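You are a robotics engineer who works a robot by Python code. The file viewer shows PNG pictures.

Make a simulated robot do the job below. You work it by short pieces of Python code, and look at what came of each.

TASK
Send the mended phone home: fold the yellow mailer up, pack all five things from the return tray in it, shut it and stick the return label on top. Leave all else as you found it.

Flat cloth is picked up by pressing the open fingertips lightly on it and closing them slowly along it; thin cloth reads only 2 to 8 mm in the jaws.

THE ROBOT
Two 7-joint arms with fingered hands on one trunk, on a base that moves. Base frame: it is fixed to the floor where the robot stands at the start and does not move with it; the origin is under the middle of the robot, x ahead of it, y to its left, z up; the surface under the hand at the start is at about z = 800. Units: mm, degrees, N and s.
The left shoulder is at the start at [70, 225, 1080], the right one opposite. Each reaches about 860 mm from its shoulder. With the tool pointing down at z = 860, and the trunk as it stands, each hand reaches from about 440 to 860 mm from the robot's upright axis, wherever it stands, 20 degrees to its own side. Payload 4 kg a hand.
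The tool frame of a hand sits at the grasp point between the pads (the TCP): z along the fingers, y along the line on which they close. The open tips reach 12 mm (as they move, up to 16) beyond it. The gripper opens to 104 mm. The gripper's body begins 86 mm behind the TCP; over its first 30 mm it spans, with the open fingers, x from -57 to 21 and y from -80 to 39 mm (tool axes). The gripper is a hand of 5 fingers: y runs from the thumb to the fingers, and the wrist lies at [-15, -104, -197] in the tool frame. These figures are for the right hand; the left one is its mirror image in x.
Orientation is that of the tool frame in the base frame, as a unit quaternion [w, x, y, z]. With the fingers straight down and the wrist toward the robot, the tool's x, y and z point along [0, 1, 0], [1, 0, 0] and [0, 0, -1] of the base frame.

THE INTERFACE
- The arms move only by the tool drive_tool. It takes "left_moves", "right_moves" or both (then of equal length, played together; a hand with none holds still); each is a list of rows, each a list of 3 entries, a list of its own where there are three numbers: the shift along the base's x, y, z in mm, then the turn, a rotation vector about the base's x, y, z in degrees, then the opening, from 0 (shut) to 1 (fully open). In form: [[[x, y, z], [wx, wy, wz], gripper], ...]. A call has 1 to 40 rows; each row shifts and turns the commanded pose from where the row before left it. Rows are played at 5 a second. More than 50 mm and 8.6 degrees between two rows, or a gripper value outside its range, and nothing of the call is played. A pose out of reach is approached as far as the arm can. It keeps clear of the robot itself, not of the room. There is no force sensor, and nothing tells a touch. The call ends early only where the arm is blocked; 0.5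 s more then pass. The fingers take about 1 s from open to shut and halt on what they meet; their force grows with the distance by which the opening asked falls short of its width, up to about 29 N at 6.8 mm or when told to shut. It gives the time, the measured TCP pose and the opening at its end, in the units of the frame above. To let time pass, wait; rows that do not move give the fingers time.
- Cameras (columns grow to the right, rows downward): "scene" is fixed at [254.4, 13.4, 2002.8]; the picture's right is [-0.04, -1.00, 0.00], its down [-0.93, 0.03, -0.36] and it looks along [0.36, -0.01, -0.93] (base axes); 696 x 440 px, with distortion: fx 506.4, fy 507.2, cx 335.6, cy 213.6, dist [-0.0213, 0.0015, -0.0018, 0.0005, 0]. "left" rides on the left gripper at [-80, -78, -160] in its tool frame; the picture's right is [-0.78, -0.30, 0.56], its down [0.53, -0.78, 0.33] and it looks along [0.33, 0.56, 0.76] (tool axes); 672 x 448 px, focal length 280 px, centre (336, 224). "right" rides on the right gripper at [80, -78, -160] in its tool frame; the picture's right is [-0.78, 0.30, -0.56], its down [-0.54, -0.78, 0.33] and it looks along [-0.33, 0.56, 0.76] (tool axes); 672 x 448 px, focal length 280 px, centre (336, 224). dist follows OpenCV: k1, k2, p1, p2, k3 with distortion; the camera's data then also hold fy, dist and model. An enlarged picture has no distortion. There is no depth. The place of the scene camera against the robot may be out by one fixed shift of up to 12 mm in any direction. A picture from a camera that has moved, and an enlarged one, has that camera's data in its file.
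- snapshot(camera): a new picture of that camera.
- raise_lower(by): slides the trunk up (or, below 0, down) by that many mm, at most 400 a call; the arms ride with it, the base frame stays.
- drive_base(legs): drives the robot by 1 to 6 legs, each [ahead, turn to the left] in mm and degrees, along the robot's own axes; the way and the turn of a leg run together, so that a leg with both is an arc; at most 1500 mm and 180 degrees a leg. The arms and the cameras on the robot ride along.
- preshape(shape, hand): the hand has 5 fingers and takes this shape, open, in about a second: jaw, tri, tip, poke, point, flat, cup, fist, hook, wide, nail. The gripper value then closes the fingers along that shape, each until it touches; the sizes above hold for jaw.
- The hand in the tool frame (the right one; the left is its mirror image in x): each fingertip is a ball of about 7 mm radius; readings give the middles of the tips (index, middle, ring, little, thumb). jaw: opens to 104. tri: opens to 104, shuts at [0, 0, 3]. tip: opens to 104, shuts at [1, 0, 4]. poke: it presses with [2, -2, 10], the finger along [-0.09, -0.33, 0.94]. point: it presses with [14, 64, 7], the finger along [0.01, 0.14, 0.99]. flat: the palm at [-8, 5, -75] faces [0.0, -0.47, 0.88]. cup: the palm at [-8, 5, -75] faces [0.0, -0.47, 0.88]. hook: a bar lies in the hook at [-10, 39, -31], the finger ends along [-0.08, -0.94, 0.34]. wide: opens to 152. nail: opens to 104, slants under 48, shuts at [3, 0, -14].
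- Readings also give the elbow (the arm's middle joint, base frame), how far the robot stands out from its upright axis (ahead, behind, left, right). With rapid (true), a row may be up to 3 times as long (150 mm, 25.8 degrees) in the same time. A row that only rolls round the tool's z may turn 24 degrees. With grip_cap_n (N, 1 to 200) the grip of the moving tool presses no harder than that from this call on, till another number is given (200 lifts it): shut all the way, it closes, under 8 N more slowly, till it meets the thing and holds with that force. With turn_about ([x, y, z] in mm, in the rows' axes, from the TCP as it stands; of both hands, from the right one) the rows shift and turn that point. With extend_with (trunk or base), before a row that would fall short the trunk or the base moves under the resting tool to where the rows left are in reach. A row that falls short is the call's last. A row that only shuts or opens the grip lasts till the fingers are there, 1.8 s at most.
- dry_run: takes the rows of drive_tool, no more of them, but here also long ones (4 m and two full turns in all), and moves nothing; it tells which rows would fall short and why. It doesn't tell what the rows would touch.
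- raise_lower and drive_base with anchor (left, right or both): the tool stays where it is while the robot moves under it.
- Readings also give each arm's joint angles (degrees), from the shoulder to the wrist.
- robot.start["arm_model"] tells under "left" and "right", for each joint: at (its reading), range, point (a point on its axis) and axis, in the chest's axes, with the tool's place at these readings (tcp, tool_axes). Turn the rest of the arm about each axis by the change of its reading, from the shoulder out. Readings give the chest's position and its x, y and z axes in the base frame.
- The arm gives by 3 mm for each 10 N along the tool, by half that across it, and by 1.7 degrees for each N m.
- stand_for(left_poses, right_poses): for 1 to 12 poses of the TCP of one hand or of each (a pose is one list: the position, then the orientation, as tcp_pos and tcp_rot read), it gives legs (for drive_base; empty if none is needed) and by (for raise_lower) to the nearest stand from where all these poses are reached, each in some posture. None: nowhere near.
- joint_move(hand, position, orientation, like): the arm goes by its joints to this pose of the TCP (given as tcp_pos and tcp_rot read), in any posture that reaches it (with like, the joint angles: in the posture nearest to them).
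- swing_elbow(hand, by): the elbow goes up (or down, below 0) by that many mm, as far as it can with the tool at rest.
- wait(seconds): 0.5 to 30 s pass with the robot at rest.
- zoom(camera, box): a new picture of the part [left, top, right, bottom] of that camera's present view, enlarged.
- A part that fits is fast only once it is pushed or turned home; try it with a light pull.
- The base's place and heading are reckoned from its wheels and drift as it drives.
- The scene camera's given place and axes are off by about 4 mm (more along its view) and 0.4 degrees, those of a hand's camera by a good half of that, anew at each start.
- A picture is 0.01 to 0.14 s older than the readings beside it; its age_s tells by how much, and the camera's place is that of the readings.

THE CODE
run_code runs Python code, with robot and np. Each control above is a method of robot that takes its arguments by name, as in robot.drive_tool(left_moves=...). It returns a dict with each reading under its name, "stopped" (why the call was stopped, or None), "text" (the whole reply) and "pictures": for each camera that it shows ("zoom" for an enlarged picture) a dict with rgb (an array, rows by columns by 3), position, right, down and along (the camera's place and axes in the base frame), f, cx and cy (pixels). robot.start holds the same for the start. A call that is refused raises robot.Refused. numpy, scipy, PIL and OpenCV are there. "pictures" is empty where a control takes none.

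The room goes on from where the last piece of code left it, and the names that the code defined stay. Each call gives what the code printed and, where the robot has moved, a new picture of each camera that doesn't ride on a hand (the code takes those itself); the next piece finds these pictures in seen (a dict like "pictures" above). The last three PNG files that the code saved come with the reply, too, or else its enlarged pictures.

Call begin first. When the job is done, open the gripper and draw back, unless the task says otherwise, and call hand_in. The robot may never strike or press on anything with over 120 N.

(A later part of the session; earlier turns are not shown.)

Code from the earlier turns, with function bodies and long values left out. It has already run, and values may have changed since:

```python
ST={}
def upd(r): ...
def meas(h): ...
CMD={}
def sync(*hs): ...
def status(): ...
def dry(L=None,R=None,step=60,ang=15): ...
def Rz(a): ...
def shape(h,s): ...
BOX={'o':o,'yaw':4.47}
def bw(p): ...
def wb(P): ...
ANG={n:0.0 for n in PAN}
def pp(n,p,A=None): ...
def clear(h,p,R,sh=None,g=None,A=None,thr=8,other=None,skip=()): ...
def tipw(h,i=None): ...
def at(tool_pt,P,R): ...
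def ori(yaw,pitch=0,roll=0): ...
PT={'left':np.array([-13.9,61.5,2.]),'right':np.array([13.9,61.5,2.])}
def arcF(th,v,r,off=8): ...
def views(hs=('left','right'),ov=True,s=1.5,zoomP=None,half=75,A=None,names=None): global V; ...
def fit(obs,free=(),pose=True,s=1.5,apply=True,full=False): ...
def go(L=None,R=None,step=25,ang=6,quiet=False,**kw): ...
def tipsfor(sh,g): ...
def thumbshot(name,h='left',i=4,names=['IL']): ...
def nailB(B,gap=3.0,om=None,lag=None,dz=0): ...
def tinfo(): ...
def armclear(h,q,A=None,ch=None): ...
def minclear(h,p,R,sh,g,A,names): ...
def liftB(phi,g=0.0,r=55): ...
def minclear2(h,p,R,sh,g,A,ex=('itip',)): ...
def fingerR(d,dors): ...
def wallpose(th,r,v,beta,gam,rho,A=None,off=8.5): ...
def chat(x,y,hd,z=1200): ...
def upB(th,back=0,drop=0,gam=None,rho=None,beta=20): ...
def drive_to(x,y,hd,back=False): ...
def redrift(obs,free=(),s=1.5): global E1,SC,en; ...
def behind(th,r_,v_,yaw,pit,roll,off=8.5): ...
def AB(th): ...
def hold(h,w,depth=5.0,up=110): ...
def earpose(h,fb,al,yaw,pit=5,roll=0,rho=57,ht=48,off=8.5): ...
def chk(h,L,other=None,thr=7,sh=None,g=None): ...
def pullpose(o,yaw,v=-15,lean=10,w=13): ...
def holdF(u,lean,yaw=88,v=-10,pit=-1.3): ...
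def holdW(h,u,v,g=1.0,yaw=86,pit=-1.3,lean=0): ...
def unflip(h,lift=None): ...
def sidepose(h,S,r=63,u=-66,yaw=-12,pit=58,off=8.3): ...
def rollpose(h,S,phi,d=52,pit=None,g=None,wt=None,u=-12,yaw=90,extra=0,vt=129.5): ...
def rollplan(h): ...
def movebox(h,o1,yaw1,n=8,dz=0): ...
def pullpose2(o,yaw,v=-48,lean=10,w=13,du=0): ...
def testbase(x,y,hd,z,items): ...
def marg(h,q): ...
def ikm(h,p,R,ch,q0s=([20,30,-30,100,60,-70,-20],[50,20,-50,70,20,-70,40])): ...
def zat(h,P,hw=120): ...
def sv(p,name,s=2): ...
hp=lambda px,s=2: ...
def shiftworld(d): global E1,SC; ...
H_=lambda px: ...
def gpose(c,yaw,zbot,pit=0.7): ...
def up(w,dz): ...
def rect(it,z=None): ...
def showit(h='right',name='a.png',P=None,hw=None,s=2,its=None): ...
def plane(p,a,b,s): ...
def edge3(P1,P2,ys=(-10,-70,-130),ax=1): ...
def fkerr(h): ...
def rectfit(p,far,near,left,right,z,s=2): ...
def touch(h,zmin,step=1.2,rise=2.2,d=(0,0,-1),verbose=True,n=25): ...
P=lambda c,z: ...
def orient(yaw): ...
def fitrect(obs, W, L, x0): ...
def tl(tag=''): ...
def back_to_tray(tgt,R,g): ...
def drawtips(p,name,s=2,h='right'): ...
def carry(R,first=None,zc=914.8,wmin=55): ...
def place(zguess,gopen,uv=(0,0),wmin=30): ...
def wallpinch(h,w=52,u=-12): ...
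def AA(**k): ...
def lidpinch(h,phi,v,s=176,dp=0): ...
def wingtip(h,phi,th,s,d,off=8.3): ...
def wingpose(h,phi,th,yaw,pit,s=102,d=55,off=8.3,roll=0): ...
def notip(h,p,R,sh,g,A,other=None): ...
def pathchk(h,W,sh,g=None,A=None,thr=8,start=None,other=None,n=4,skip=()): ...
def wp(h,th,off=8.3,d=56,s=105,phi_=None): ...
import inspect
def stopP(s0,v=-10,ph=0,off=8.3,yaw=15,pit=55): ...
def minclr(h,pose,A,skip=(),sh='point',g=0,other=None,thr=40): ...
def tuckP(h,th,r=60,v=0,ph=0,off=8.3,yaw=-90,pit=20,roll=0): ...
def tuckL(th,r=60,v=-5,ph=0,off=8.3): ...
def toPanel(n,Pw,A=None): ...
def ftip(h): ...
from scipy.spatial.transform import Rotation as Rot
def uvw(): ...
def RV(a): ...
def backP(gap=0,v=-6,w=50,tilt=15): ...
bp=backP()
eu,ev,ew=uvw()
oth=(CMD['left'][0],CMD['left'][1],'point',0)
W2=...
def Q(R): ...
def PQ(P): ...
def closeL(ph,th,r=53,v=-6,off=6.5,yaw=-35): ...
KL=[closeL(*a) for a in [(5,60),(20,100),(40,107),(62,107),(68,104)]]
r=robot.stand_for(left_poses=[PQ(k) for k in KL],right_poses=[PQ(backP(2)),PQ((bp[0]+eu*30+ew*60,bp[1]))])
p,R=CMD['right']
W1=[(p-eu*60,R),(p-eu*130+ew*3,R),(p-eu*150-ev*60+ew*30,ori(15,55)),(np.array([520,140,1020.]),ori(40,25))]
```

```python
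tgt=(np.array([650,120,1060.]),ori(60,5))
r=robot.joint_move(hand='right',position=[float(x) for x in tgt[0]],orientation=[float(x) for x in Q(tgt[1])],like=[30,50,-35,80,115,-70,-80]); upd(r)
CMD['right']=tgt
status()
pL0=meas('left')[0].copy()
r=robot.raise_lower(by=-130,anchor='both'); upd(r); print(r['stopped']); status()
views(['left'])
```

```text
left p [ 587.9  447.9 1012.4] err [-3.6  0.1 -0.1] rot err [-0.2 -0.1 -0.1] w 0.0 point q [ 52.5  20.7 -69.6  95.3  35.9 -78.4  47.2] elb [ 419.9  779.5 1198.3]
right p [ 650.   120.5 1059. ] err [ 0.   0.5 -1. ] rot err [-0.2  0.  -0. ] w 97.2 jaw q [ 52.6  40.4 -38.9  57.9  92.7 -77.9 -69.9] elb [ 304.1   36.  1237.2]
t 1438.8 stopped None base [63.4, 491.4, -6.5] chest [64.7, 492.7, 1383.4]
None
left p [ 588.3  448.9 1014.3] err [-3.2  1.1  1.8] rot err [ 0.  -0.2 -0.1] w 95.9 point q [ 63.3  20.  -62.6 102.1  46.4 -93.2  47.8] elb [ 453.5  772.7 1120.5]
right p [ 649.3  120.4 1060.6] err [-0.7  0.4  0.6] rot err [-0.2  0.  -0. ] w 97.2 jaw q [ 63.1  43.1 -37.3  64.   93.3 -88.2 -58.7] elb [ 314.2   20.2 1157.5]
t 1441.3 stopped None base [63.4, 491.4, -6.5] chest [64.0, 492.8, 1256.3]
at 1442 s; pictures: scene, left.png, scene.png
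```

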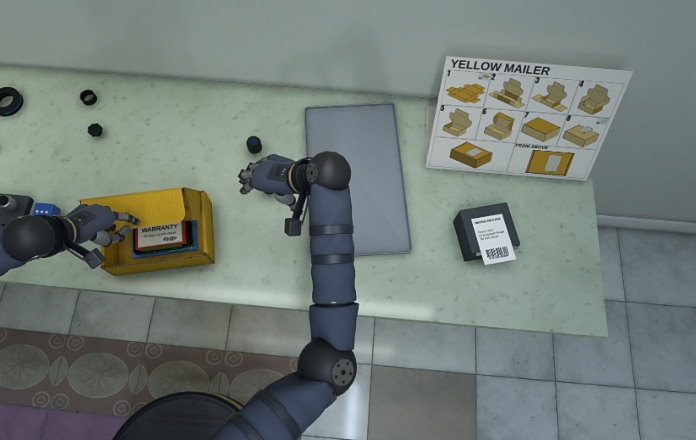

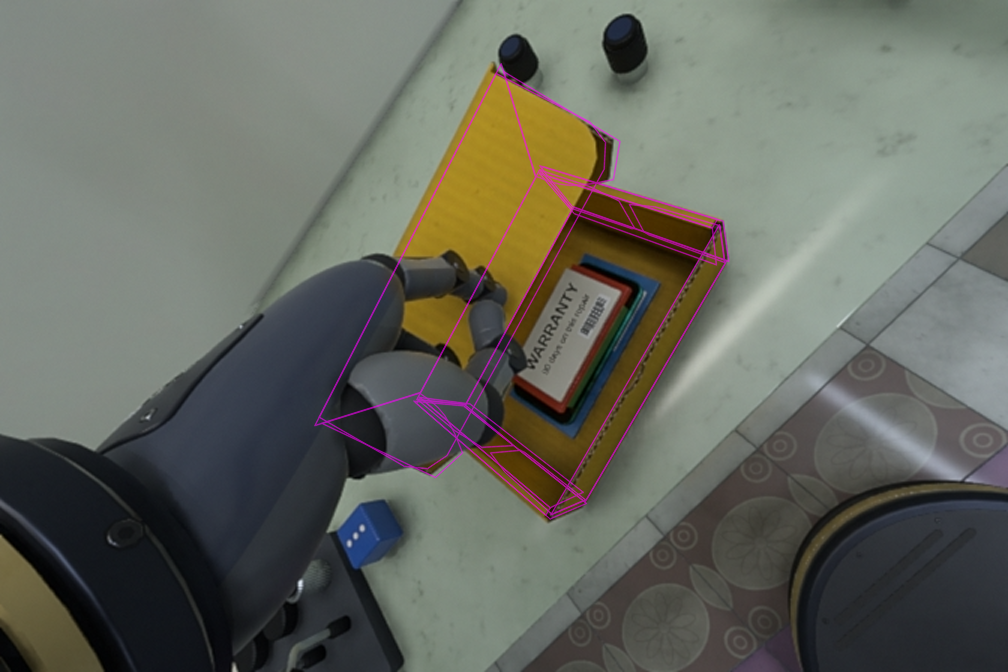

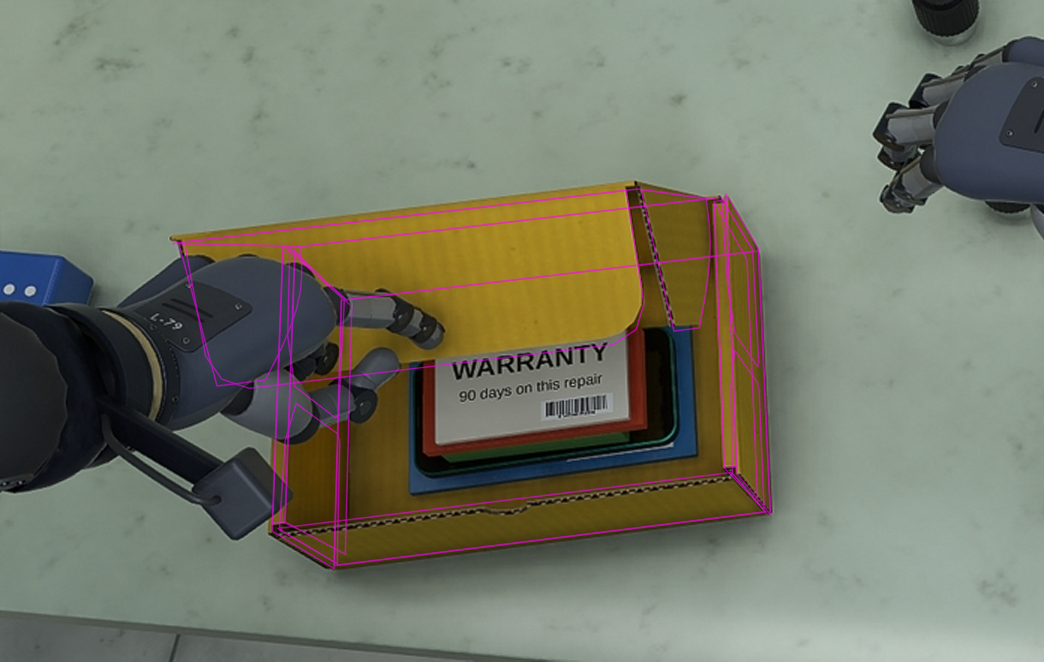

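```python
r=robot.drive_base(legs=[[105,0]],anchor='both'); upd(r); print(r['stopped']); status()
r=robot.drive_base(legs=[[0,14]],anchor='both'); upd(r); print(r['stopped']); status()
views(['left','right'])
```

```text
None
left p [ 591.2  447.  1013.4] err [-0.3 -0.8  0.9] rot err [-0.1  0.  -0.2] w 0.0 point q [  58.1   22.   -64.2  122.9   43.9 -103.9   61.3] elb [ 547.8  773.2 1100.9]
right p [ 650.2  117.  1060.5] err [ 0.2 -3.   0.5] rot err [-0.1  0.1 -0.4] w 97.2 jaw q [ 45.7  59.5 -29.4  93.7 100.9 -82.6 -47.7] elb [ 323.2  -42.1 1145.4]
t 1446.8 stopped None base [177.5, 482.7, -6.1] chest [171.6, 483.2, 1257.2]
None
left p [ 591.2  448.7 1012.1] err [-0.3  0.9 -0.4] rot err [-0.1 -0.4  0.3] w 96.0 point q [ 61.4   7.  -69.4 111.4  43.4 -99.3  54. ] elb [ 498.3  775.2 1108. ]
right p [ 652.6  120.7 1059.9] err [ 2.6  0.7 -0.1] rot err [ 0.1  0.1 -0. ] w 97.2 jaw q [ 17.4 101.2 -28.8 102.3 137.4 -54.  -66.8] elb [ 315.3  -53.7 1315.5]
t 1449.9 stopped None base [170.5, 481.5, 7.7] chest [171.4, 483.4, 1257.0]
at 1451 s; pictures: scene, left.png, right.png, scene.png
```

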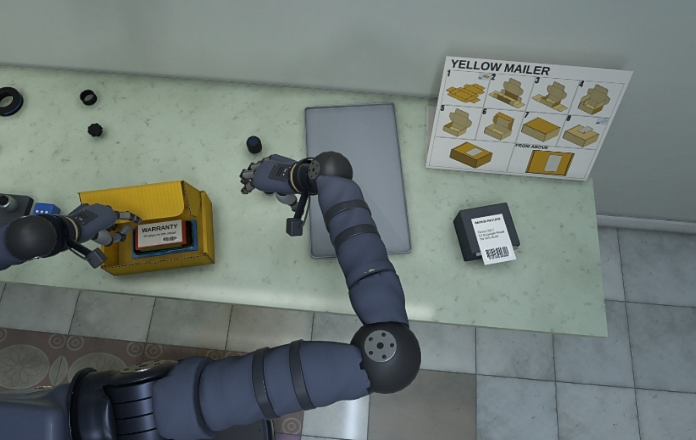

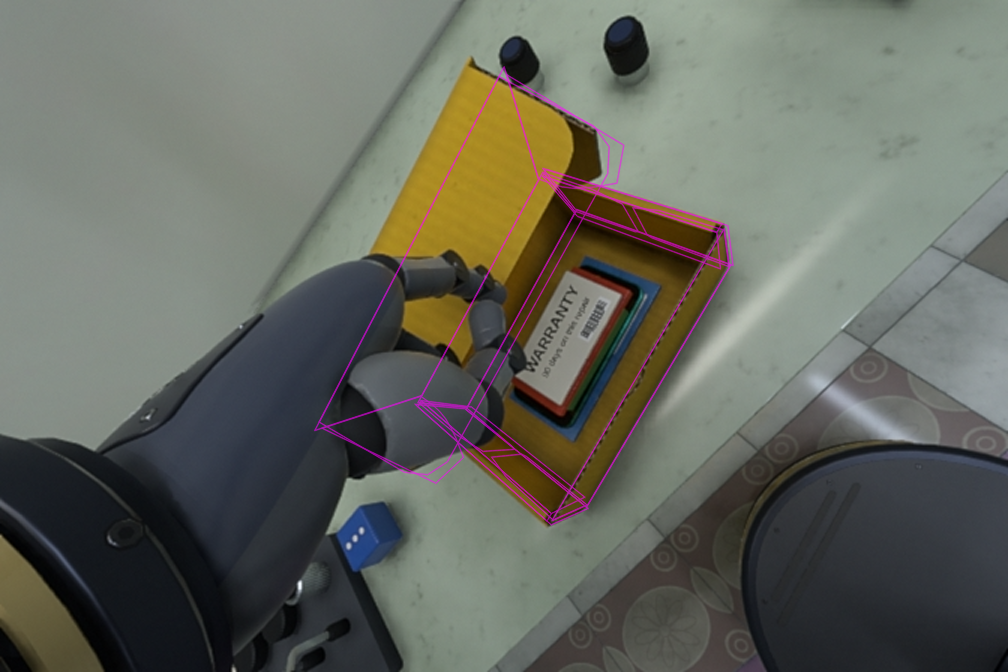

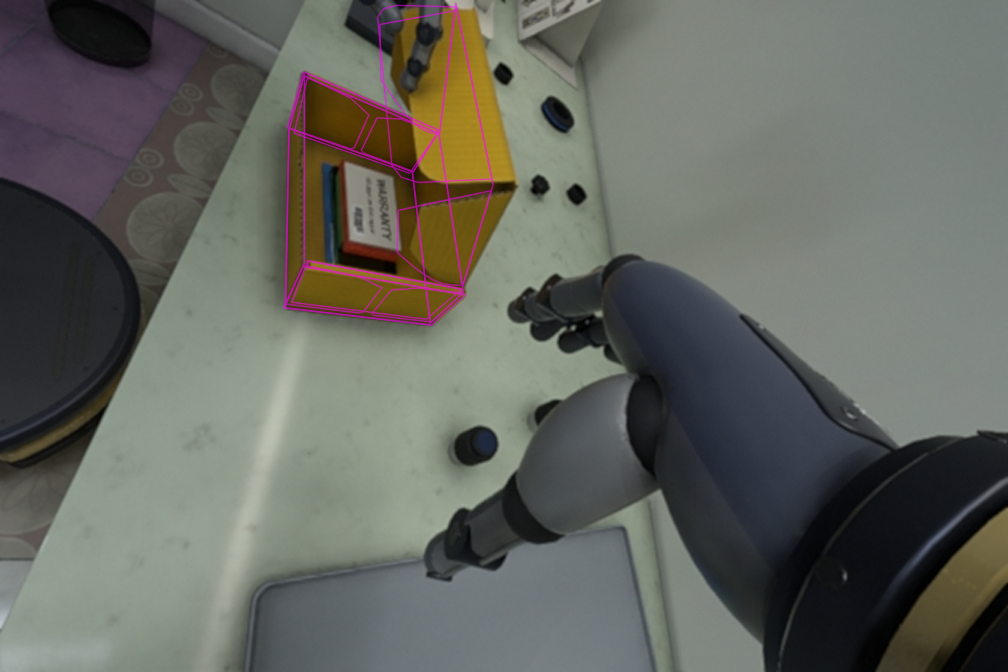

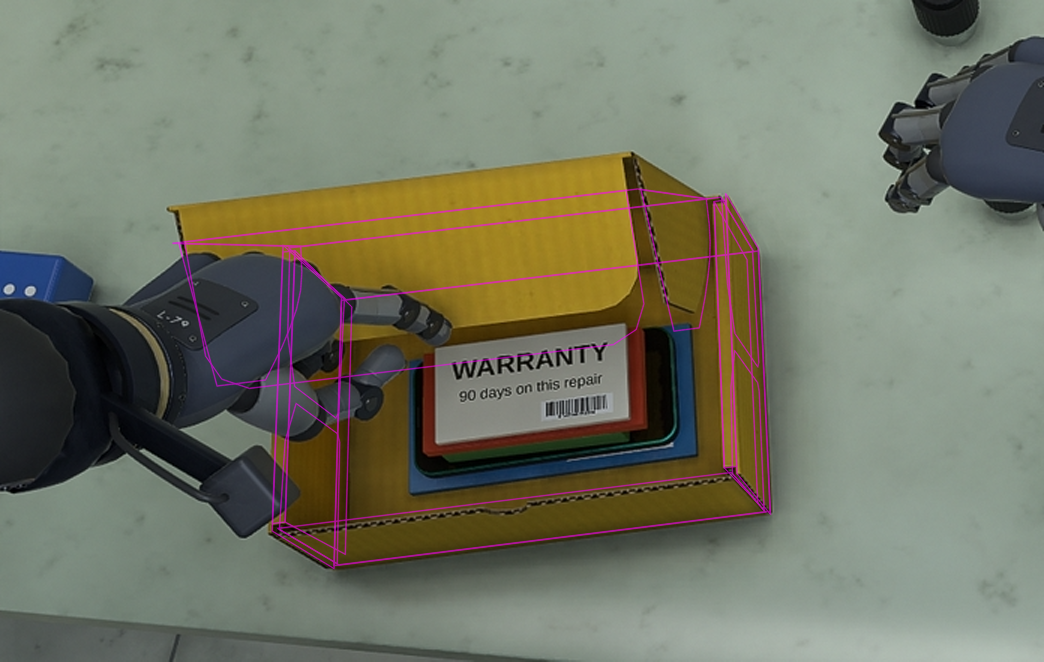

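```python
sync()
p,R=CMD['left']
go(L=[(p+np.array([3,0,30]),R),(p+np.array([6,0,85]),R)],step=6)
go(L=[(p+np.array([-40,90,130]),R)])
ANG['lid']=5;ANG['T']=62
views(['left','right'])
```

```text
left p [ 597.4  447.7 1096.8] err [ 0.2 -1.  -0.3] rot err [-0.   0.3 -0.1] w 0.0 point q [ 81.2   8.1 -72.1 109.4  62.1 -96.2  60.8] elb [ 532.   784.7 1213. ]
right p [ 652.1  119.5 1060.2] err [-0.5 -1.2  0.3] rot err [0. 0. 0.] w 97.2 jaw q [ 17.4 101.2 -28.8 102.2 137.4 -54.1 -66.7] elb [ 315.3  -53.7 1315.5]
t 1457.2 stopped None base [170.5, 481.5, 7.7] chest [171.7, 483.0, 1256.7]
left p [ 551.1  539.4 1143.4] err [-0.1  0.7  1.3] rot err [-0.1  0.1 -0.1] w 0.0 point q [ 85.7  23.7 -65.5 125.6  74.5 -99.5  62.9] elb [ 502.2  871.1 1242.7]
right p [ 652.   120.  1060.5] err [-0.6 -0.7  0.6] rot err [0. 0. 0.] w 97.2 jaw q [ 17.5 101.2 -28.8 102.2 137.4 -54.1 -66.7] elb [ 315.3  -53.7 1315.5]
t 1458.7 stopped None base [170.5, 481.5, 7.7] chest [171.5, 483.4, 1256.9]
at 1460 s; pictures: scene, left.png, right.png, scene.png
```

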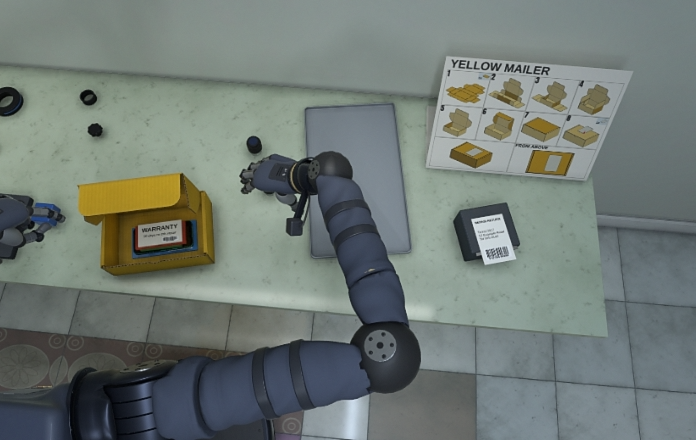

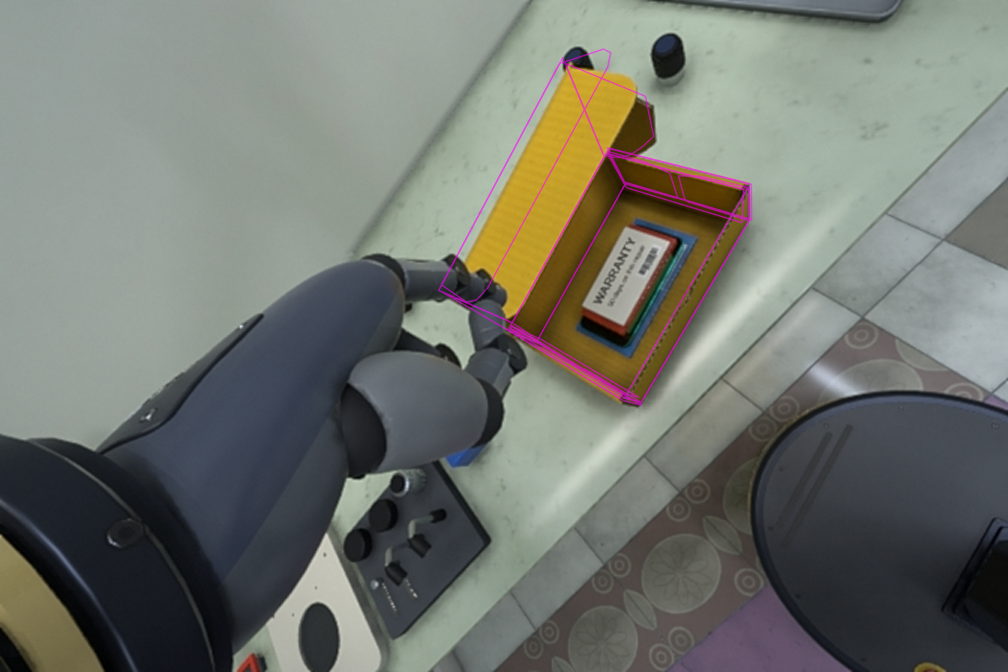

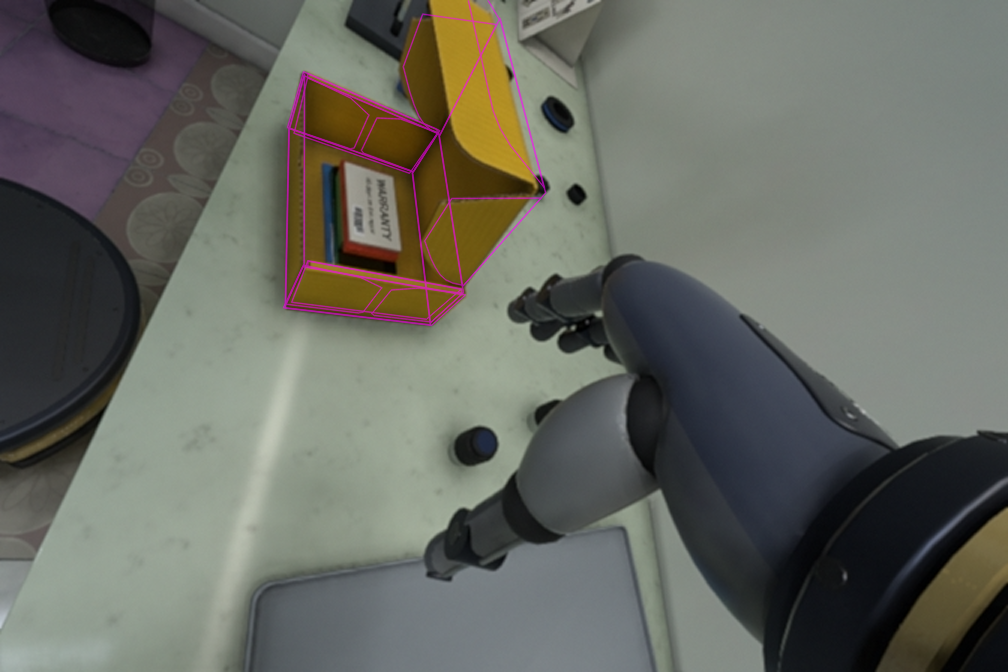

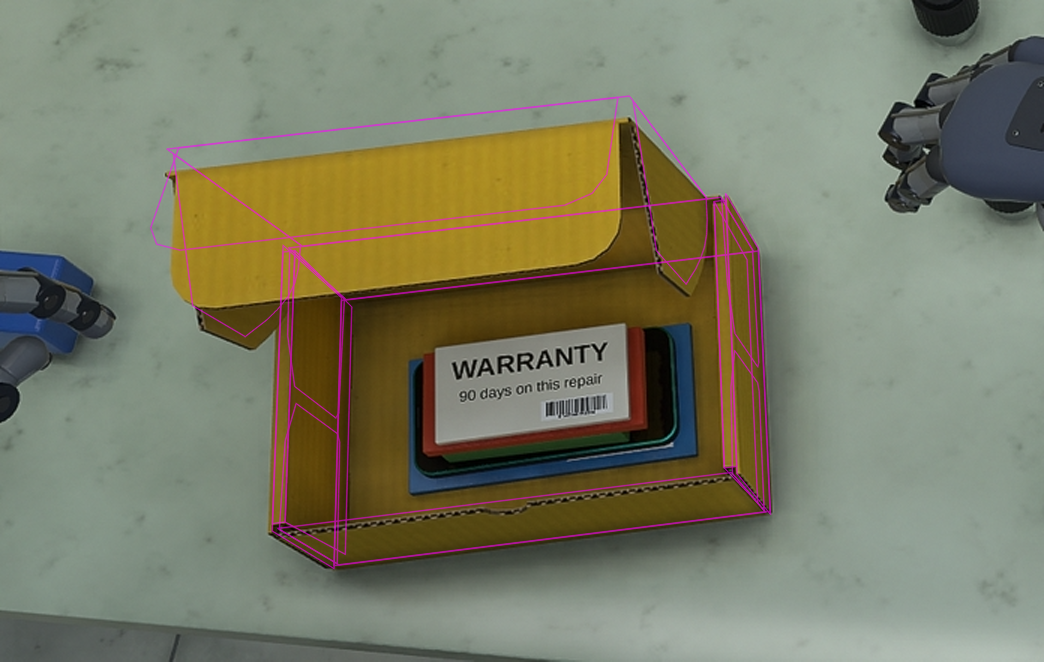

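```python
obs=[(V['scene'],'F',(-158.5,117.5),(275,531)),(V['scene'],'F',(-158.5,-117.5),(733,473)),(V['scene'],'WR',(283,-180),(659,272)),(V['scene'],'WR',(226,-180),(689,295)),(V['scene'],'lid',(312.5,-110),(629,119)),(V['scene'],'lid',(312.5,110),(167,175)),
(V['scene'],'WL',(283,180),(200,329)),(V['scene'],'WL',(226,180),(252,349)),
(V['scene'],'SR',(-81,-120.3),(771,511)),(V['scene'],'SL',(-81,120.3),(332,569)),(V['scene'],'B',(158,-117.5),(720,199)),
(V['scene'],'T',((386,-87),(386,87)),(560,266)),(V['scene'],'T',((386,-87),(386,87)),(240,305)),
(V['right'],'lid',(312.5,-110),(537,191)),(V['right'],'WR',(283,-180),(445,201)),(V['right'],'WR',(226,-180),(421,244)),(V['right'],'T',((386,-87),(386,87)),(432,40)),(V['right'],'T',((386,-87),(386,87)),(447,110)),(V['right'],'SR',(-81,-120.3),(288,308)),(V['right'],'SR',(81,-120.3),(431,324)),
(V['left'],'lid',(312.5,-110),(570,64)),(V['left'],'WR',(283,-180),(654,104)),(V['left'],'T',((386,-87),(386,87)),(600,165)),(V['left'],'T',((386,-87),(386,87)),(540,276)),(V['left'],'F',(-158.5,-117.5),(746,187))]
fit(obs,free=('lid','T','WL','WR'))
def strad(ph,pit=-42,v=3,uf=87.8,toff=9.5,s=None):
    R=ori(0,pit); A=AA(lid=ph)
    Rb=Rz(BOX['yaw']).T@R
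    d=Rb@(np.array([0,-60,2.])-np.array([0,59,3.5]))
    al=np.radians(90-ph)
    if s is None:
        ut=uf+d[0]; wt=78.7+(79.3-ut)*np.tan(al)+toff/np.cos(al)
        Pt=bw([ut,v,wt])
    else: Pt=pp('lid',[158+s,v,-toff],A)
    return at(np.array([0,-60,2.]),Pt,R)
for ph,pit,s in [(9,-20,100),(20,-25,100),(35,-32,100),(45,-38,100),(52,-42,100),(55,-42,None),(57,-42,None),(62,-42,None),(67,-42,None),(80,-42,None)]:
    a=strad(ph,pit,s=s); A=AA(lid=ph)
    print(ph,np.round(a[0]),'idx',np.round(wb(a[0]+a[1]@np.array([6,59,3.]))),'s',np.round(toPanel('lid',a[0]+a[1]@np.array([0,-60,2.]),A)[0]-158),clear('right',a[0],a[1],'jaw',1,A,thr=10))
```

```text
box [667.2 417.1 802.8] 4.9 shift [-0.1  0.6  0.5] {'lid': np.float64(9.1), 'T': np.float64(80.5), 'WL': np.float64(90.8), 'WR': np.float64(88.1)} res [1.3, 1.9, 1.6, 0.9, 1.7, 1.5, 0.8, 0.2, 0.6, 1.1, 2.3, 0.9, 0.1, 2.7, 4.5, 2.7, 1.5, 0.4, 3.3, 1.2, 2.5, 1.1, 1.1, 0.8, 1.4]
9 [797. 431. 963.] idx [185.   9. 137.] s 100.0 ['lid:thumb 5', 'lid:ttip 2']
20 [776. 429. 955.] idx [161.   9. 125.] s 100.0 ['lid:thumb 7', 'lid:ttip 2']
35 [748. 427. 939.] idx [130.   9. 102.] s 100.0 ['lid:thumb 8', 'lid:ttip 1']
45 [731. 426. 924.] idx [108.   9.  82.] s 100.0 ['lid:thumb 8', 'lid:ttip 1']
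52 [719. 425. 912.] idx [94.  9. 67.] s 100.0 ['B:idist 9', 'B:itip 6', 'B:mtip 6', 'B:rtip 10', 'lid:thumb 8', 'lid:ttip 1']
55 [713. 424. 910.] idx [88.  9. 65.] s 103.0 ['B:idist 3', 'B:itip 0', 'B:mdist 4', 'B:mtip 0', 'B:rdist 7', 'B:rtip 4', 'lid:idist 6', 'lid:itip 8', 'lid:mdist 8', 'lid:mtip 8', 'lid:rdist 8', 'lid:rtip 9', 'lid:thumb 7', 'lid:ttip 1']
57 [713. 424. 905.] idx [88.  9. 61.] s 100.0 ['B:idist 3', 'B:itip 0', 'B:mdist 4', 'B:mtip 0', 'B:rdist 7', 'B:rtip 4', 'lid:idist 8', 'lid:thumb 7', 'lid:ttip 1']
62 [713. 424. 896.] idx [88.  9. 51.] s 94.0 ['B:idist 4', 'B:itip 0', 'B:mdist 4', 'B:mtip 0', 'B:rdist 7', 'B:rtip 4', 'lid:thumb 7', 'lid:ttip 1']
67 [713. 424. 887.] idx [88.  9. 42.] s 90.0 ['B:idist 4', 'B:itip 0', 'B:mdist 4', 'B:mtip 0', 'B:rdist 7', 'B:rtip 4', 'lid:thumb 7', 'lid:ttip 1']
80 [713. 424. 866.] idx [88.  9. 22.] s 82.0 ['B:idist 4', 'B:itip 0', 'B:mdist 4', 'B:mtip 0', 'B:rdist 7', 'B:rtip 4', 'lid:thumb 6', 'lid:ttip 0']
at 1460 s; pictures: none, as the robot has not moved
```

```python
eu,ev,ew=uvw()
a0=strad(9,-20,s=100)
WA=[(np.array([790,190,1050.]),ori(20,-10)),(a0[0]+eu*25-ev*170+ew*20,a0[1]),(a0[0]+eu*25,a0[1]),(a0[0]+eu*4,a0[1])]
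print(pathchk('right',WA,'jaw',1,None,thr=10))
WB=[strad(*x[:2],s=x[2]) for x in [(9,-20,100),(15,-23,100),(22,-26,100),(29,-29,100),(36,-33,100),(43,-37,100),(50,-41,100),(55,-42,102)]]+[strad(60)]
r=dry(None,WA+WB+[strad(67),strad(80)])
def closeL(ph,th,r=48,v=-3,off=7.5,yaw=-40,pit=28):
    return tuckP('left',th,r,v,ph,off,yaw=yaw,pit=pit)
for a in [(60,80),(60,105),(64,105),(68,105),(70,105)]:
    k=closeL(*a); s_=strad(a[0]); print(a,np.round(k[0]),clear('left',k[0],k[1],'point',0,AA(lid=a[0],T=a[1]),thr=12,other=(s_[0],s_[1],'jaw',1)))
k=closeL(60,80,off=35)
WLa=[(np.array([500,540,1060.]),ori(-40,10)),(k[0]-eu*10+ev*30+ew*40,k[1]),k]
print(pathchk('left',WLa,'point',0,AA(lid=60),thr=12))
r=dry(WLa+[closeL(60,80),closeL(60,105),closeL(68,105),closeL(68,105,off=40)],None)
```

```text
3 1.0 [801. 432. 963.] ['lid:thumb 10', 'lid:ttip 6']
[(3, np.float64(1.0), ['lid:thumb 10', 'lid:ttip 6'])]
20 every row is in reach
right fingertips at the last pose, as now bent (base frame): [[754.0, 432.0, 825.0], [755.0, 415.0, 824.0], [760.0, 400.0, 826.0], [771.0, 385.0, 842.0], [667.0, 419.0, 905.0]]
(60, 80) [540. 450. 898.] ['T:idist 3', 'T:itip -2', 'T:lcurl 7']
(60, 105) [556. 451. 885.] ['T:idist 3', 'T:itip -1', 'T:lcurl 0', 'T:rcurl 8']
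(64, 105) [555. 451. 874.] ['F:itip 12', 'T:idist 3', 'T:itip -1', 'T:lcurl -1', 'T:rcurl 7']
(68, 105) [553. 451. 863.] ['F:idist 5', 'F:itip 1', 'F:lcurl 11', 'T:idist 3', 'T:itip -1', 'T:lcurl -2', 'T:rcurl 6']
(70, 105) [553. 451. 858.] ['F:idist -0', 'F:itip -4', 'F:lcurl 7', 'F:rcurl 9', 'T:idist 3', 'T:itip -1', 'T:lcurl -3', 'T:rcurl 6']
[]
10 left hand would fall short: row 2, 3, 4, 5, 6 (row 2: joint 4 at its end (1 is at the shoulder); short by 29.0 mm and 6.0 degrees; another posture of the arm reaches the last pose; with extend_with the robot looks for a place from which the rows are in reach)
left fingertips at the last pose, as now bent (base frame): [[559.0, 405.0, 897.0], [500.0, 474.0, 916.0], [505.0, 489.0, 918.0], [510.0, 500.0, 923.0], [523.0, 424.0, 907.0]]
at 1462 s; pictures: scene
```

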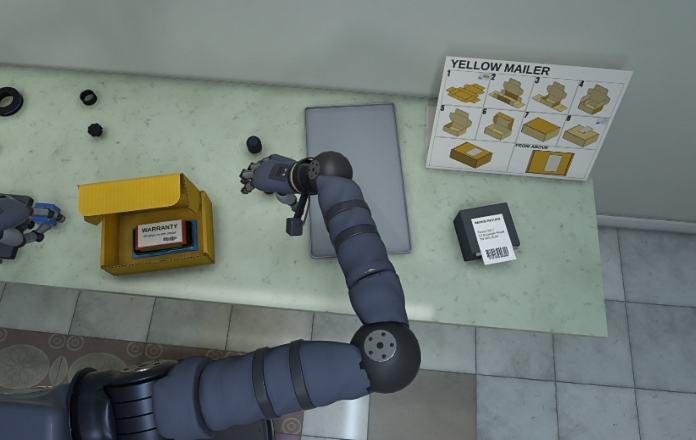

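```python
res=[]
for yaw in [-15,-25,-35,-45,-55]:
  for pit in [0,10,20,30]:
    for roll in [-30,-15,0,15,30]:
        out=[];dd=[]
        for ph,th,off in [(60,80,30),(60,105,7.5),(66,105,7.5)]:
            k=tuckP('left',th,48,-3,ph,off,yaw=yaw,pit=pit,roll=roll)
            out.append(minclr('left',k,AA(lid=ph,T=th),skip=('T:itip','T:idist','F:itip','F:idist')))
            wr=k[0]+k[1]@np.array([15,-104,-197]); dd.append(np.hypot(wr[0]-171,wr[1]-483))
        res.append((min(o[0] for o in out),round(min(dd)),yaw,pit,roll,[o[1] for o in out]))
res=[r for r in res if r[1]>=228]
res.sort(key=lambda x:-x[0])
for r in res[:14]: print(r)
```

```text
(17.0, 244, -15, 0, 30, ['', 'T:iprox 20', 'T:iprox 17'])
(15.0, 232, -15, 0, 15, ['', 'T:iprox 19', 'T:iprox 15'])
(15.0, 228, -25, 0, 15, ['', 'T:iprox 19', 'T:lcurl 15'])
(13.0, 231, -15, 0, 0, ['', 'T:iprox 17', 'T:iprox 13'])
(10.0, 240, -15, 0, -15, ['', 'T:iprox 14', 'T:iprox 10'])
(8.0, 257, -15, 0, -30, ['T:lcurl 32', 'T:iprox 11', 'T:iprox 8'])
(8.0, 242, -25, 0, 0, ['', 'T:lcurl 12', 'T:lcurl 8'])
(7.0, 235, -15, 10, -30, ['T:lcurl 29', 'T:lcurl 10', 'F:lcurl 7'])
(6.0, 233, -35, 0, 15, ['', 'T:lcurl 11', 'T:lcurl 6'])
(4.0, 240, -25, 10, -15, ['T:lcurl 33', 'T:lcurl 6', 'T:lcurl 4'])
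(2.0, 265, -25, 0, -15, ['T:lcurl 35', 'T:lcurl 5', 'T:lcurl 2'])
(1.0, 236, -35, 10, 0, ['T:lcurl 38', 'T:lcurl 4', 'T:lcurl 1'])
(-2.0, 291, -25, 0, -30, ['T:lcurl 22', 'T:lcurl -1', 'T:lcurl -2'])
(-3.0, 272, -25, 10, -30, ['T:lcurl 19', 'T:lcurl -3', 'T:lcurl -3'])
at 1462 s; pictures: none, as the robot has not moved
```

```python
def closeL(ph,th,r=48,v=-3,off=8.5): return tuckP('left',th,r,v,ph,off,yaw=-15,pit=2,roll=15)
go(R=WA[:3])
go(R=WA[3:]+WB[:5],step=7,ang=3)
ANG['lid']=36
views(['left','right'])
```

```text
left p [ 551.3  538.2 1143. ] err [ 0.1 -0.5  0.9] rot err [0.  0.2 0. ] w 0.0 point q [ 85.8  23.6 -65.6 125.5  74.5 -99.6  63. ] elb [ 503.   870.3 1238.7]
right p [821.2 432.6 962.7] err [-0.3 -0.8 -0.4] rot err [ 0.2 -0.   0.2] w 97.2 jaw q [ 61.1  19.3 -50.6  71.   42.9 -91.7  38.1] elb [ 563.6  216.8 1116.8]
t 1468.8 stopped None base [170.5, 481.5, 7.7] chest [171.7, 482.8, 1257.3]
left p [ 552.6  538.2 1142.2] err [ 1.4 -0.5  0.1] rot err [-0.   0.3  0. ] w 0.0 point q [ 85.7  23.6 -65.6 125.5  74.5 -99.6  63. ] elb [ 503.   870.3 1238.7]
right p [747.8 426.  936.9] err [ 1.6 -0.9 -0.1] rot err [ 0.1  0.3 -0.1] w 93.6 jaw q [  55.9   20.9  -49.3   76.7   49.3 -101.9   41.2] elb [ 550.9  203.7 1091.3]
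t 1472.6 stopped None base [170.5, 481.5, 7.7] chest [171.7, 483.4, 1257.4]
at 1474 s; pictures: scene, left.png, right.png, scene.png
```

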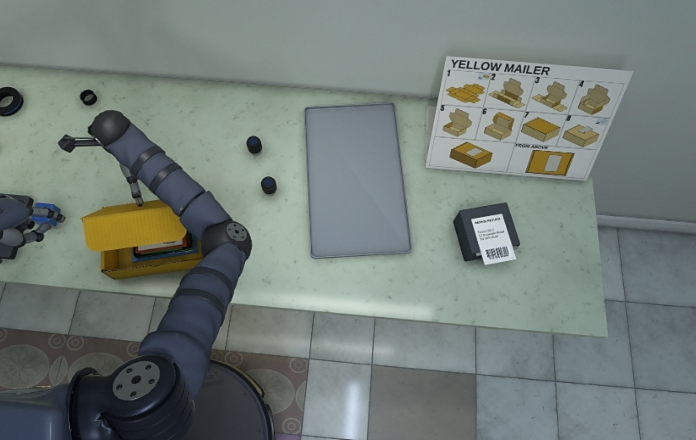

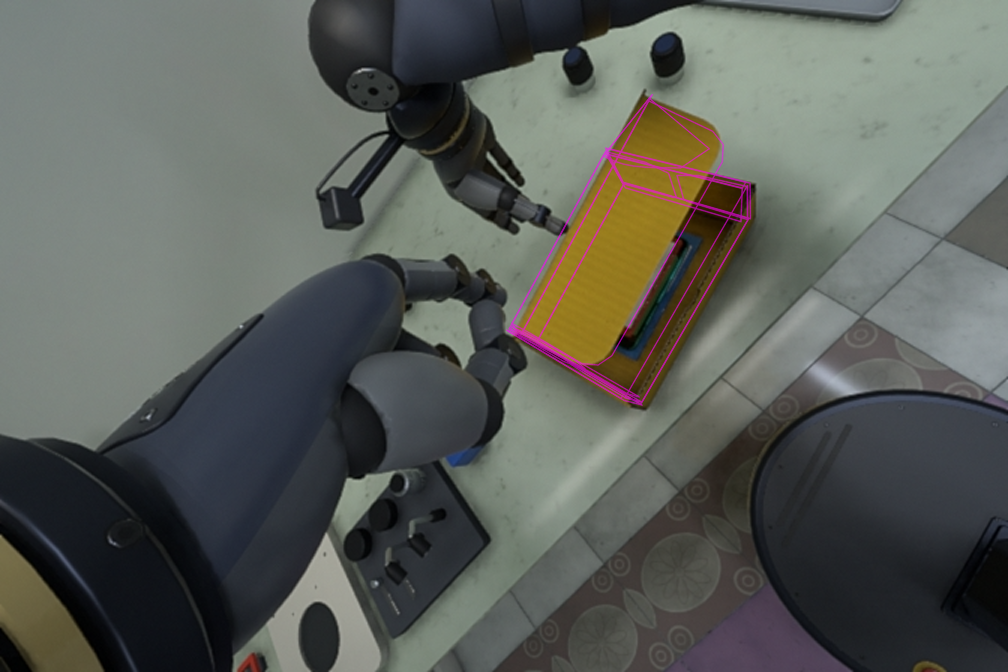

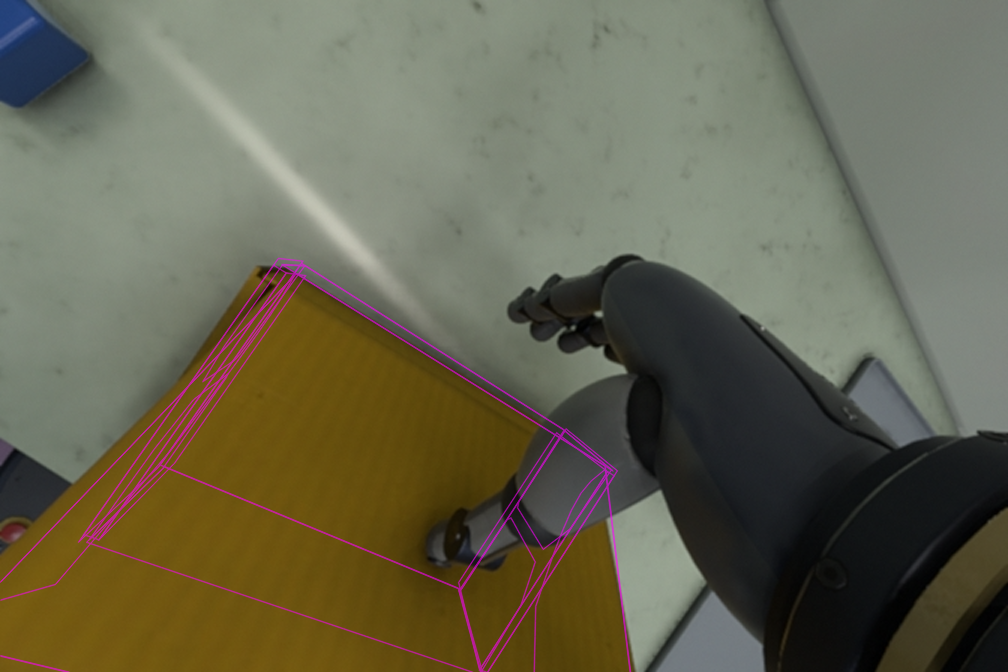

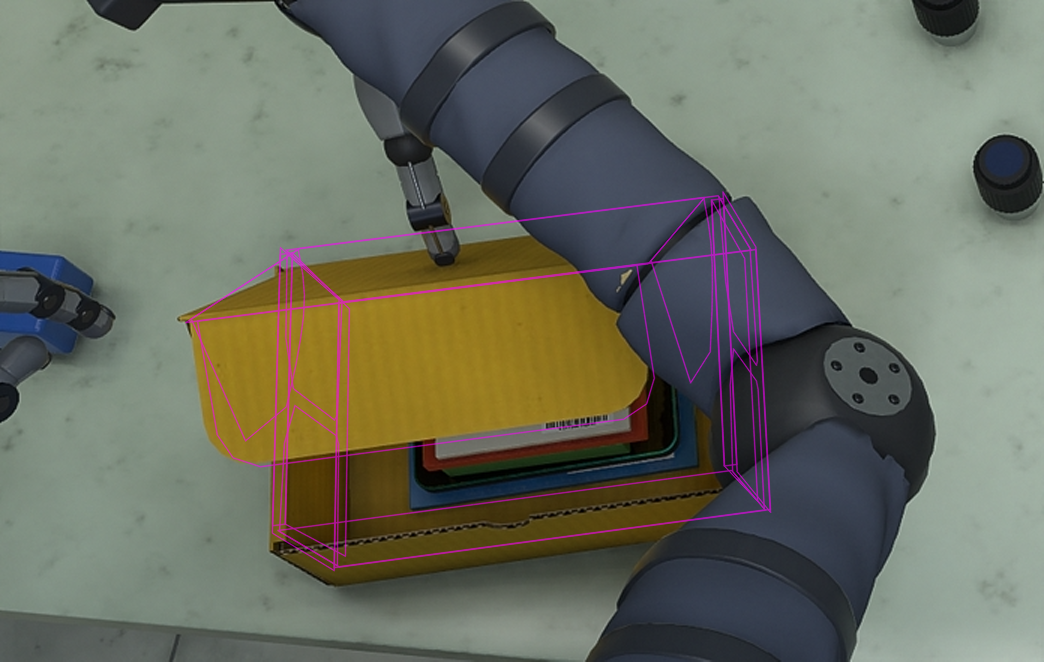

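```python
obs=[(V['scene'],'F',(-158.5,117.5),(277,549)),(V['scene'],'lid',(312.5,110),(181,319)),(V['scene'],'SL',(-81,120.3),(333,587)),(V['scene'],'B',(158,117.5),(279,268)),
(V['scene'],'F',((-158.5,-117.5),(-158.5,117.5)),(700,494)),(V['scene'],'T',((386,-87),(386,87)),(580,418)),(V['scene'],'T',((386,-87),(386,87)),(270,461)),
(V['left'],'lid',(312.5,-110),(644,92)),(V['left'],'F',(-158.5,-117.5),(753,187)),(V['left'],'F',(-158.5,117.5),(630,403)),(V['right'],'B',(158,117.5),(262,268))]
fit(obs,free=('lid','T'))
print('thumb on lid',toPanel('lid',meas('right')[0]+meas('right')[1]@np.array([0,-60,2.]))-[158,0,0])
WB=[strad(*x[:2],s=x[2],toff=7) for x in [(36,-34,103),(42,-37,104),(47,-39,104),(52,-41,104)]]
r=dry(None,WB)
go(R=WB,step=7,ang=3)
ANG['lid']=52
views(['left','right'])
```

```text
box [659.3 418.7 802.8] 5.66 shift [-7.9  1.5  0.8] {'lid': np.float64(32.0), 'T': np.float64(78.4)} res [1.3, 2.5, 0.8, 1.1, 4.3, 0.5, 0.1, 1.5, 0.7, 2.0, 3.9]
thumb on lid [ 95.6  -0.7 -10.6]
4 every row is in reach
right fingertips at the last pose, as now bent (base frame): [[748.0, 435.0, 872.0], [749.0, 418.0, 871.0], [754.0, 403.0, 874.0], [766.0, 388.0, 890.0], [664.0, 422.0, 948.0]]
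left p [ 552.7  538.  1142.2] err [ 1.5 -0.7  0.1] rot err [-0.   0.3  0. ] w 0.0 point q [ 85.7  23.6 -65.6 125.5  74.5 -99.6  63. ] elb [ 503.   870.3 1238.7]
right p [708.  425.9 913.6] err [ 1.  -0.5  0.4] rot err [-0.1  0.6  0.1] w 93.4 jaw q [  52.6   20.4  -49.5   76.8   52.5 -105.8   41.8] elb [ 537.5  204.1 1076.1]
t 1477.9 stopped None base [170.5, 481.5, 7.7] chest [171.9, 483.2, 1257.4]
at 1479 s; pictures: scene, left.png, right.png, scene.png
```

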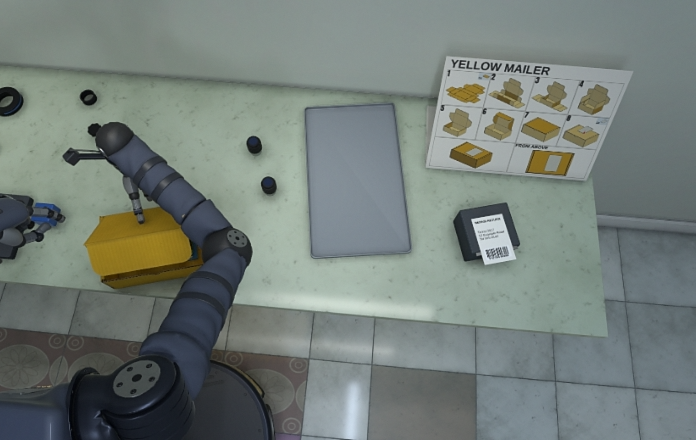

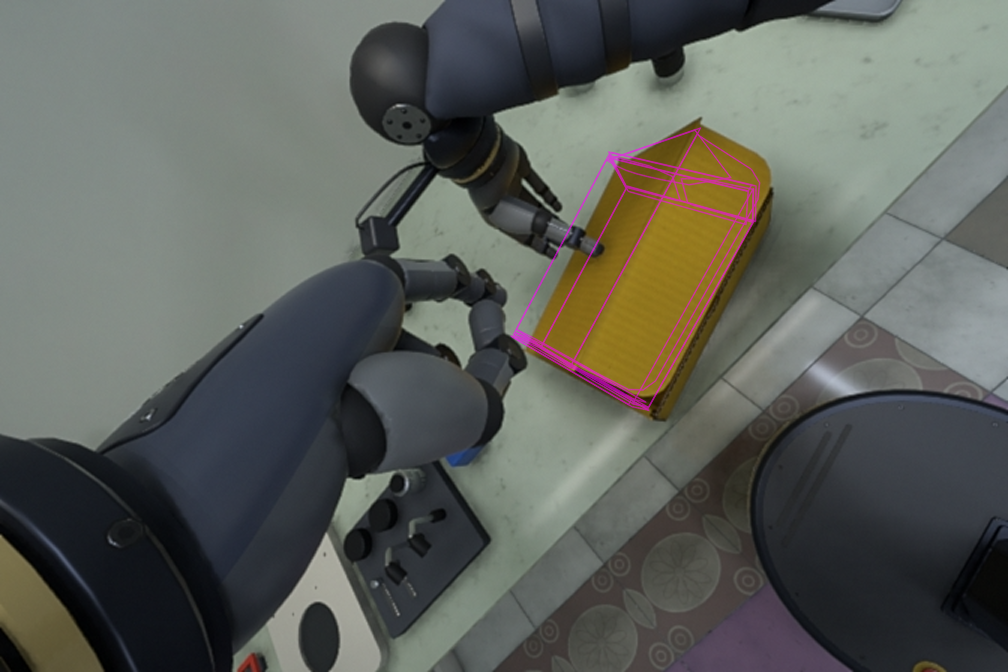

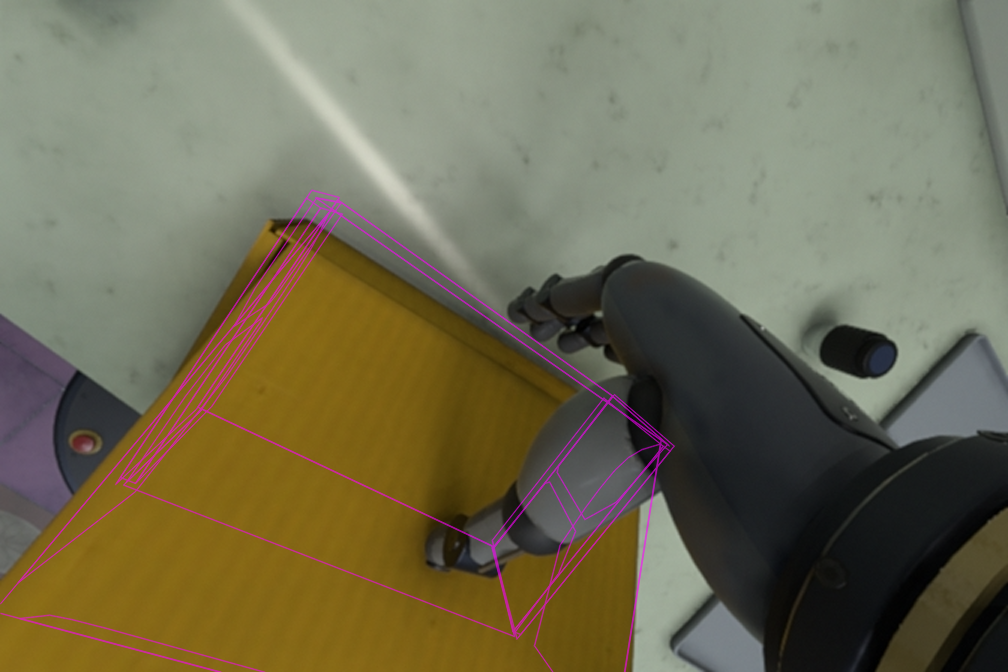

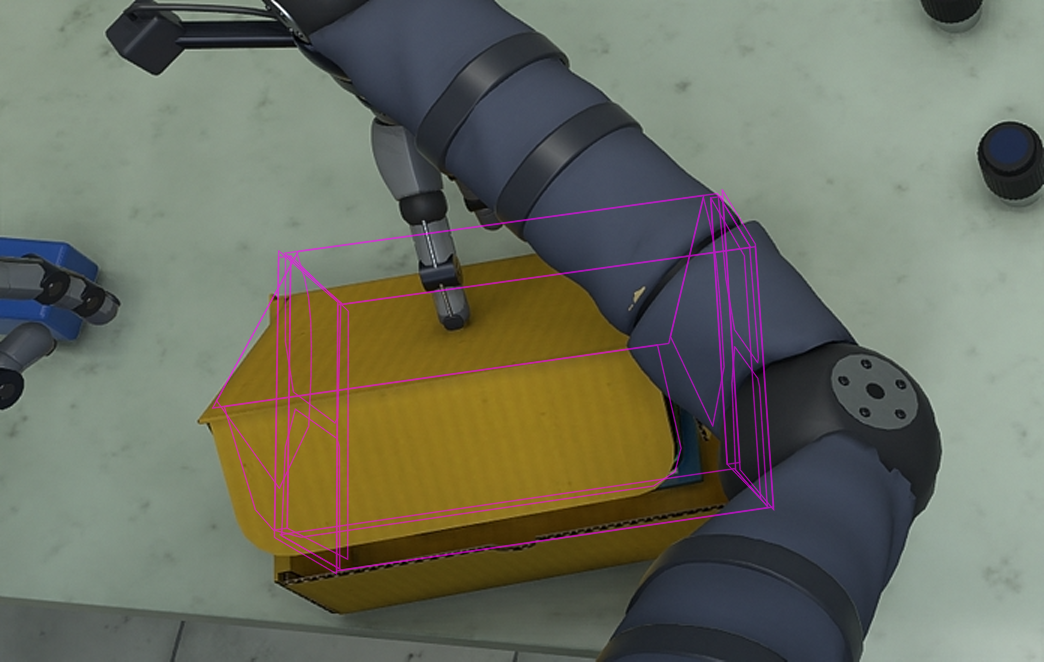

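```python
obs=[(V['scene'],'F',(-158.5,117.5),(280,584)),(V['scene'],'lid',(312.5,110),(199,421)),(V['scene'],'SL',(-81,120.3),(338,613)),(V['scene'],'B',(158,117.5),(273,297)),
(V['scene'],'F',((-158.5,-117.5),(-158.5,117.5)),(700,511)),(V['scene'],'T',((386,-87),(386,87)),(620,497)),(V['scene'],'T',((386,-87),(386,87)),(290,554)),
(V['left'],'lid',(312.5,-110),(700,119)),(V['left'],'F',(-158.5,-117.5),(772,191)),(V['left'],'F',(-158.5,117.5),(653,417)),(V['right'],'B',(158,117.5),(274,221))]
fit(obs,free=('lid','T'))
pR,RR=meas('right')
print('thumb on lid',toPanel('lid',pR+RR@np.array([0,-60,2.]))-[158,0,0],'thumb',wb(pR+RR@np.array([0,-60,2.])),'idx',wb(pR+RR@np.array([6,59,3.])))
print(np.round([wb(x) for x in tipw('right')],1))
eu,ev,ew=uvw()
def frontL(du=0,w=42,v=-5,pit=-5): 
    R=ori(-15,pit,15); return at(PT['left'],bw([-90+du,v,w]),R)
for ph,du in [(44,-15),(44,0),(57,0)]:
    k=frontL(du); print(np.round(k[0]),clear('left',k[0],k[1],'point',0,AA(lid=ph),thr=15),np.round(k[0]+k[1]@np.array([15,-104,-197])))
k=frontL(-20)
WLa=[(np.array([540,540,1040.]),ori(-25,-15)),(k[0]-eu*5+ev*90+ew*40,k[1]),k]
print(pathchk('left',WLa,'point',0,None,thr=12))
r=dry(WLa+[frontL(0),frontL(25)],None)
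```

```text
box [638.9 419.3 802.8] 7.53 shift [-20.4   0.6   1.9] {'lid': np.float64(44.8), 'T': np.float64(78.5)} res [2.6, 2.0, 1.7, 1.1, 3.4, 0.3, 0.3, 1.2, 1.2, 1.6, 6.4]
thumb on lid [89.5 -1.  -9.8] thumb [ 23.2  -1.  149.1] idx [111.7   2.2  69.4]
[[111.4   1.8  70.1]
 [110.1 -14.9  68.9]
 [113.9 -31.2  71. ]
 [123.8 -47.3  87.5]
 [ 25.9   0.1 148.2]]
[476. 422. 854.] [] [ 385.  397. 1056.]
[491. 424. 854.] ['F:idist 4', 'F:iprox 9', 'F:itip 3', 'T:palm 14'] [ 400.  399. 1056.]
[491. 424. 854.] ['F:idist 4', 'F:iprox 9', 'F:itip 3', 'T:iprox 5', 'T:lcurl -3', 'T:mcurl 1', 'T:palm 11', 'T:rcurl -2'] [ 400.  399. 1056.]
1 0.25 [ 519.  532. 1003.] ['T:idist 8', 'T:itip 2']
1 0.5 [497. 525. 967.] ['T:idist -6', 'T:itip -0']
1 0.75 [476. 517. 930.] ['T:idist 0', 'T:iprox 2']
[(1, np.float64(0.25), ['T:idist 8', 'T:itip 2']), (1, np.float64(0.5), ['T:idist -6', 'T:itip -0']), (1, np.float64(0.75), ['T:idist 0', 'T:iprox 2'])]
9 every row is in reach
left fingertips at the last pose, as now bent (base frame): [[575.0, 406.0, 846.0], [513.0, 421.0, 914.0], [513.0, 435.0, 922.0], [515.0, 445.0, 930.0], [545.0, 398.0, 873.0]]
at 1481 s; pictures: scene
```

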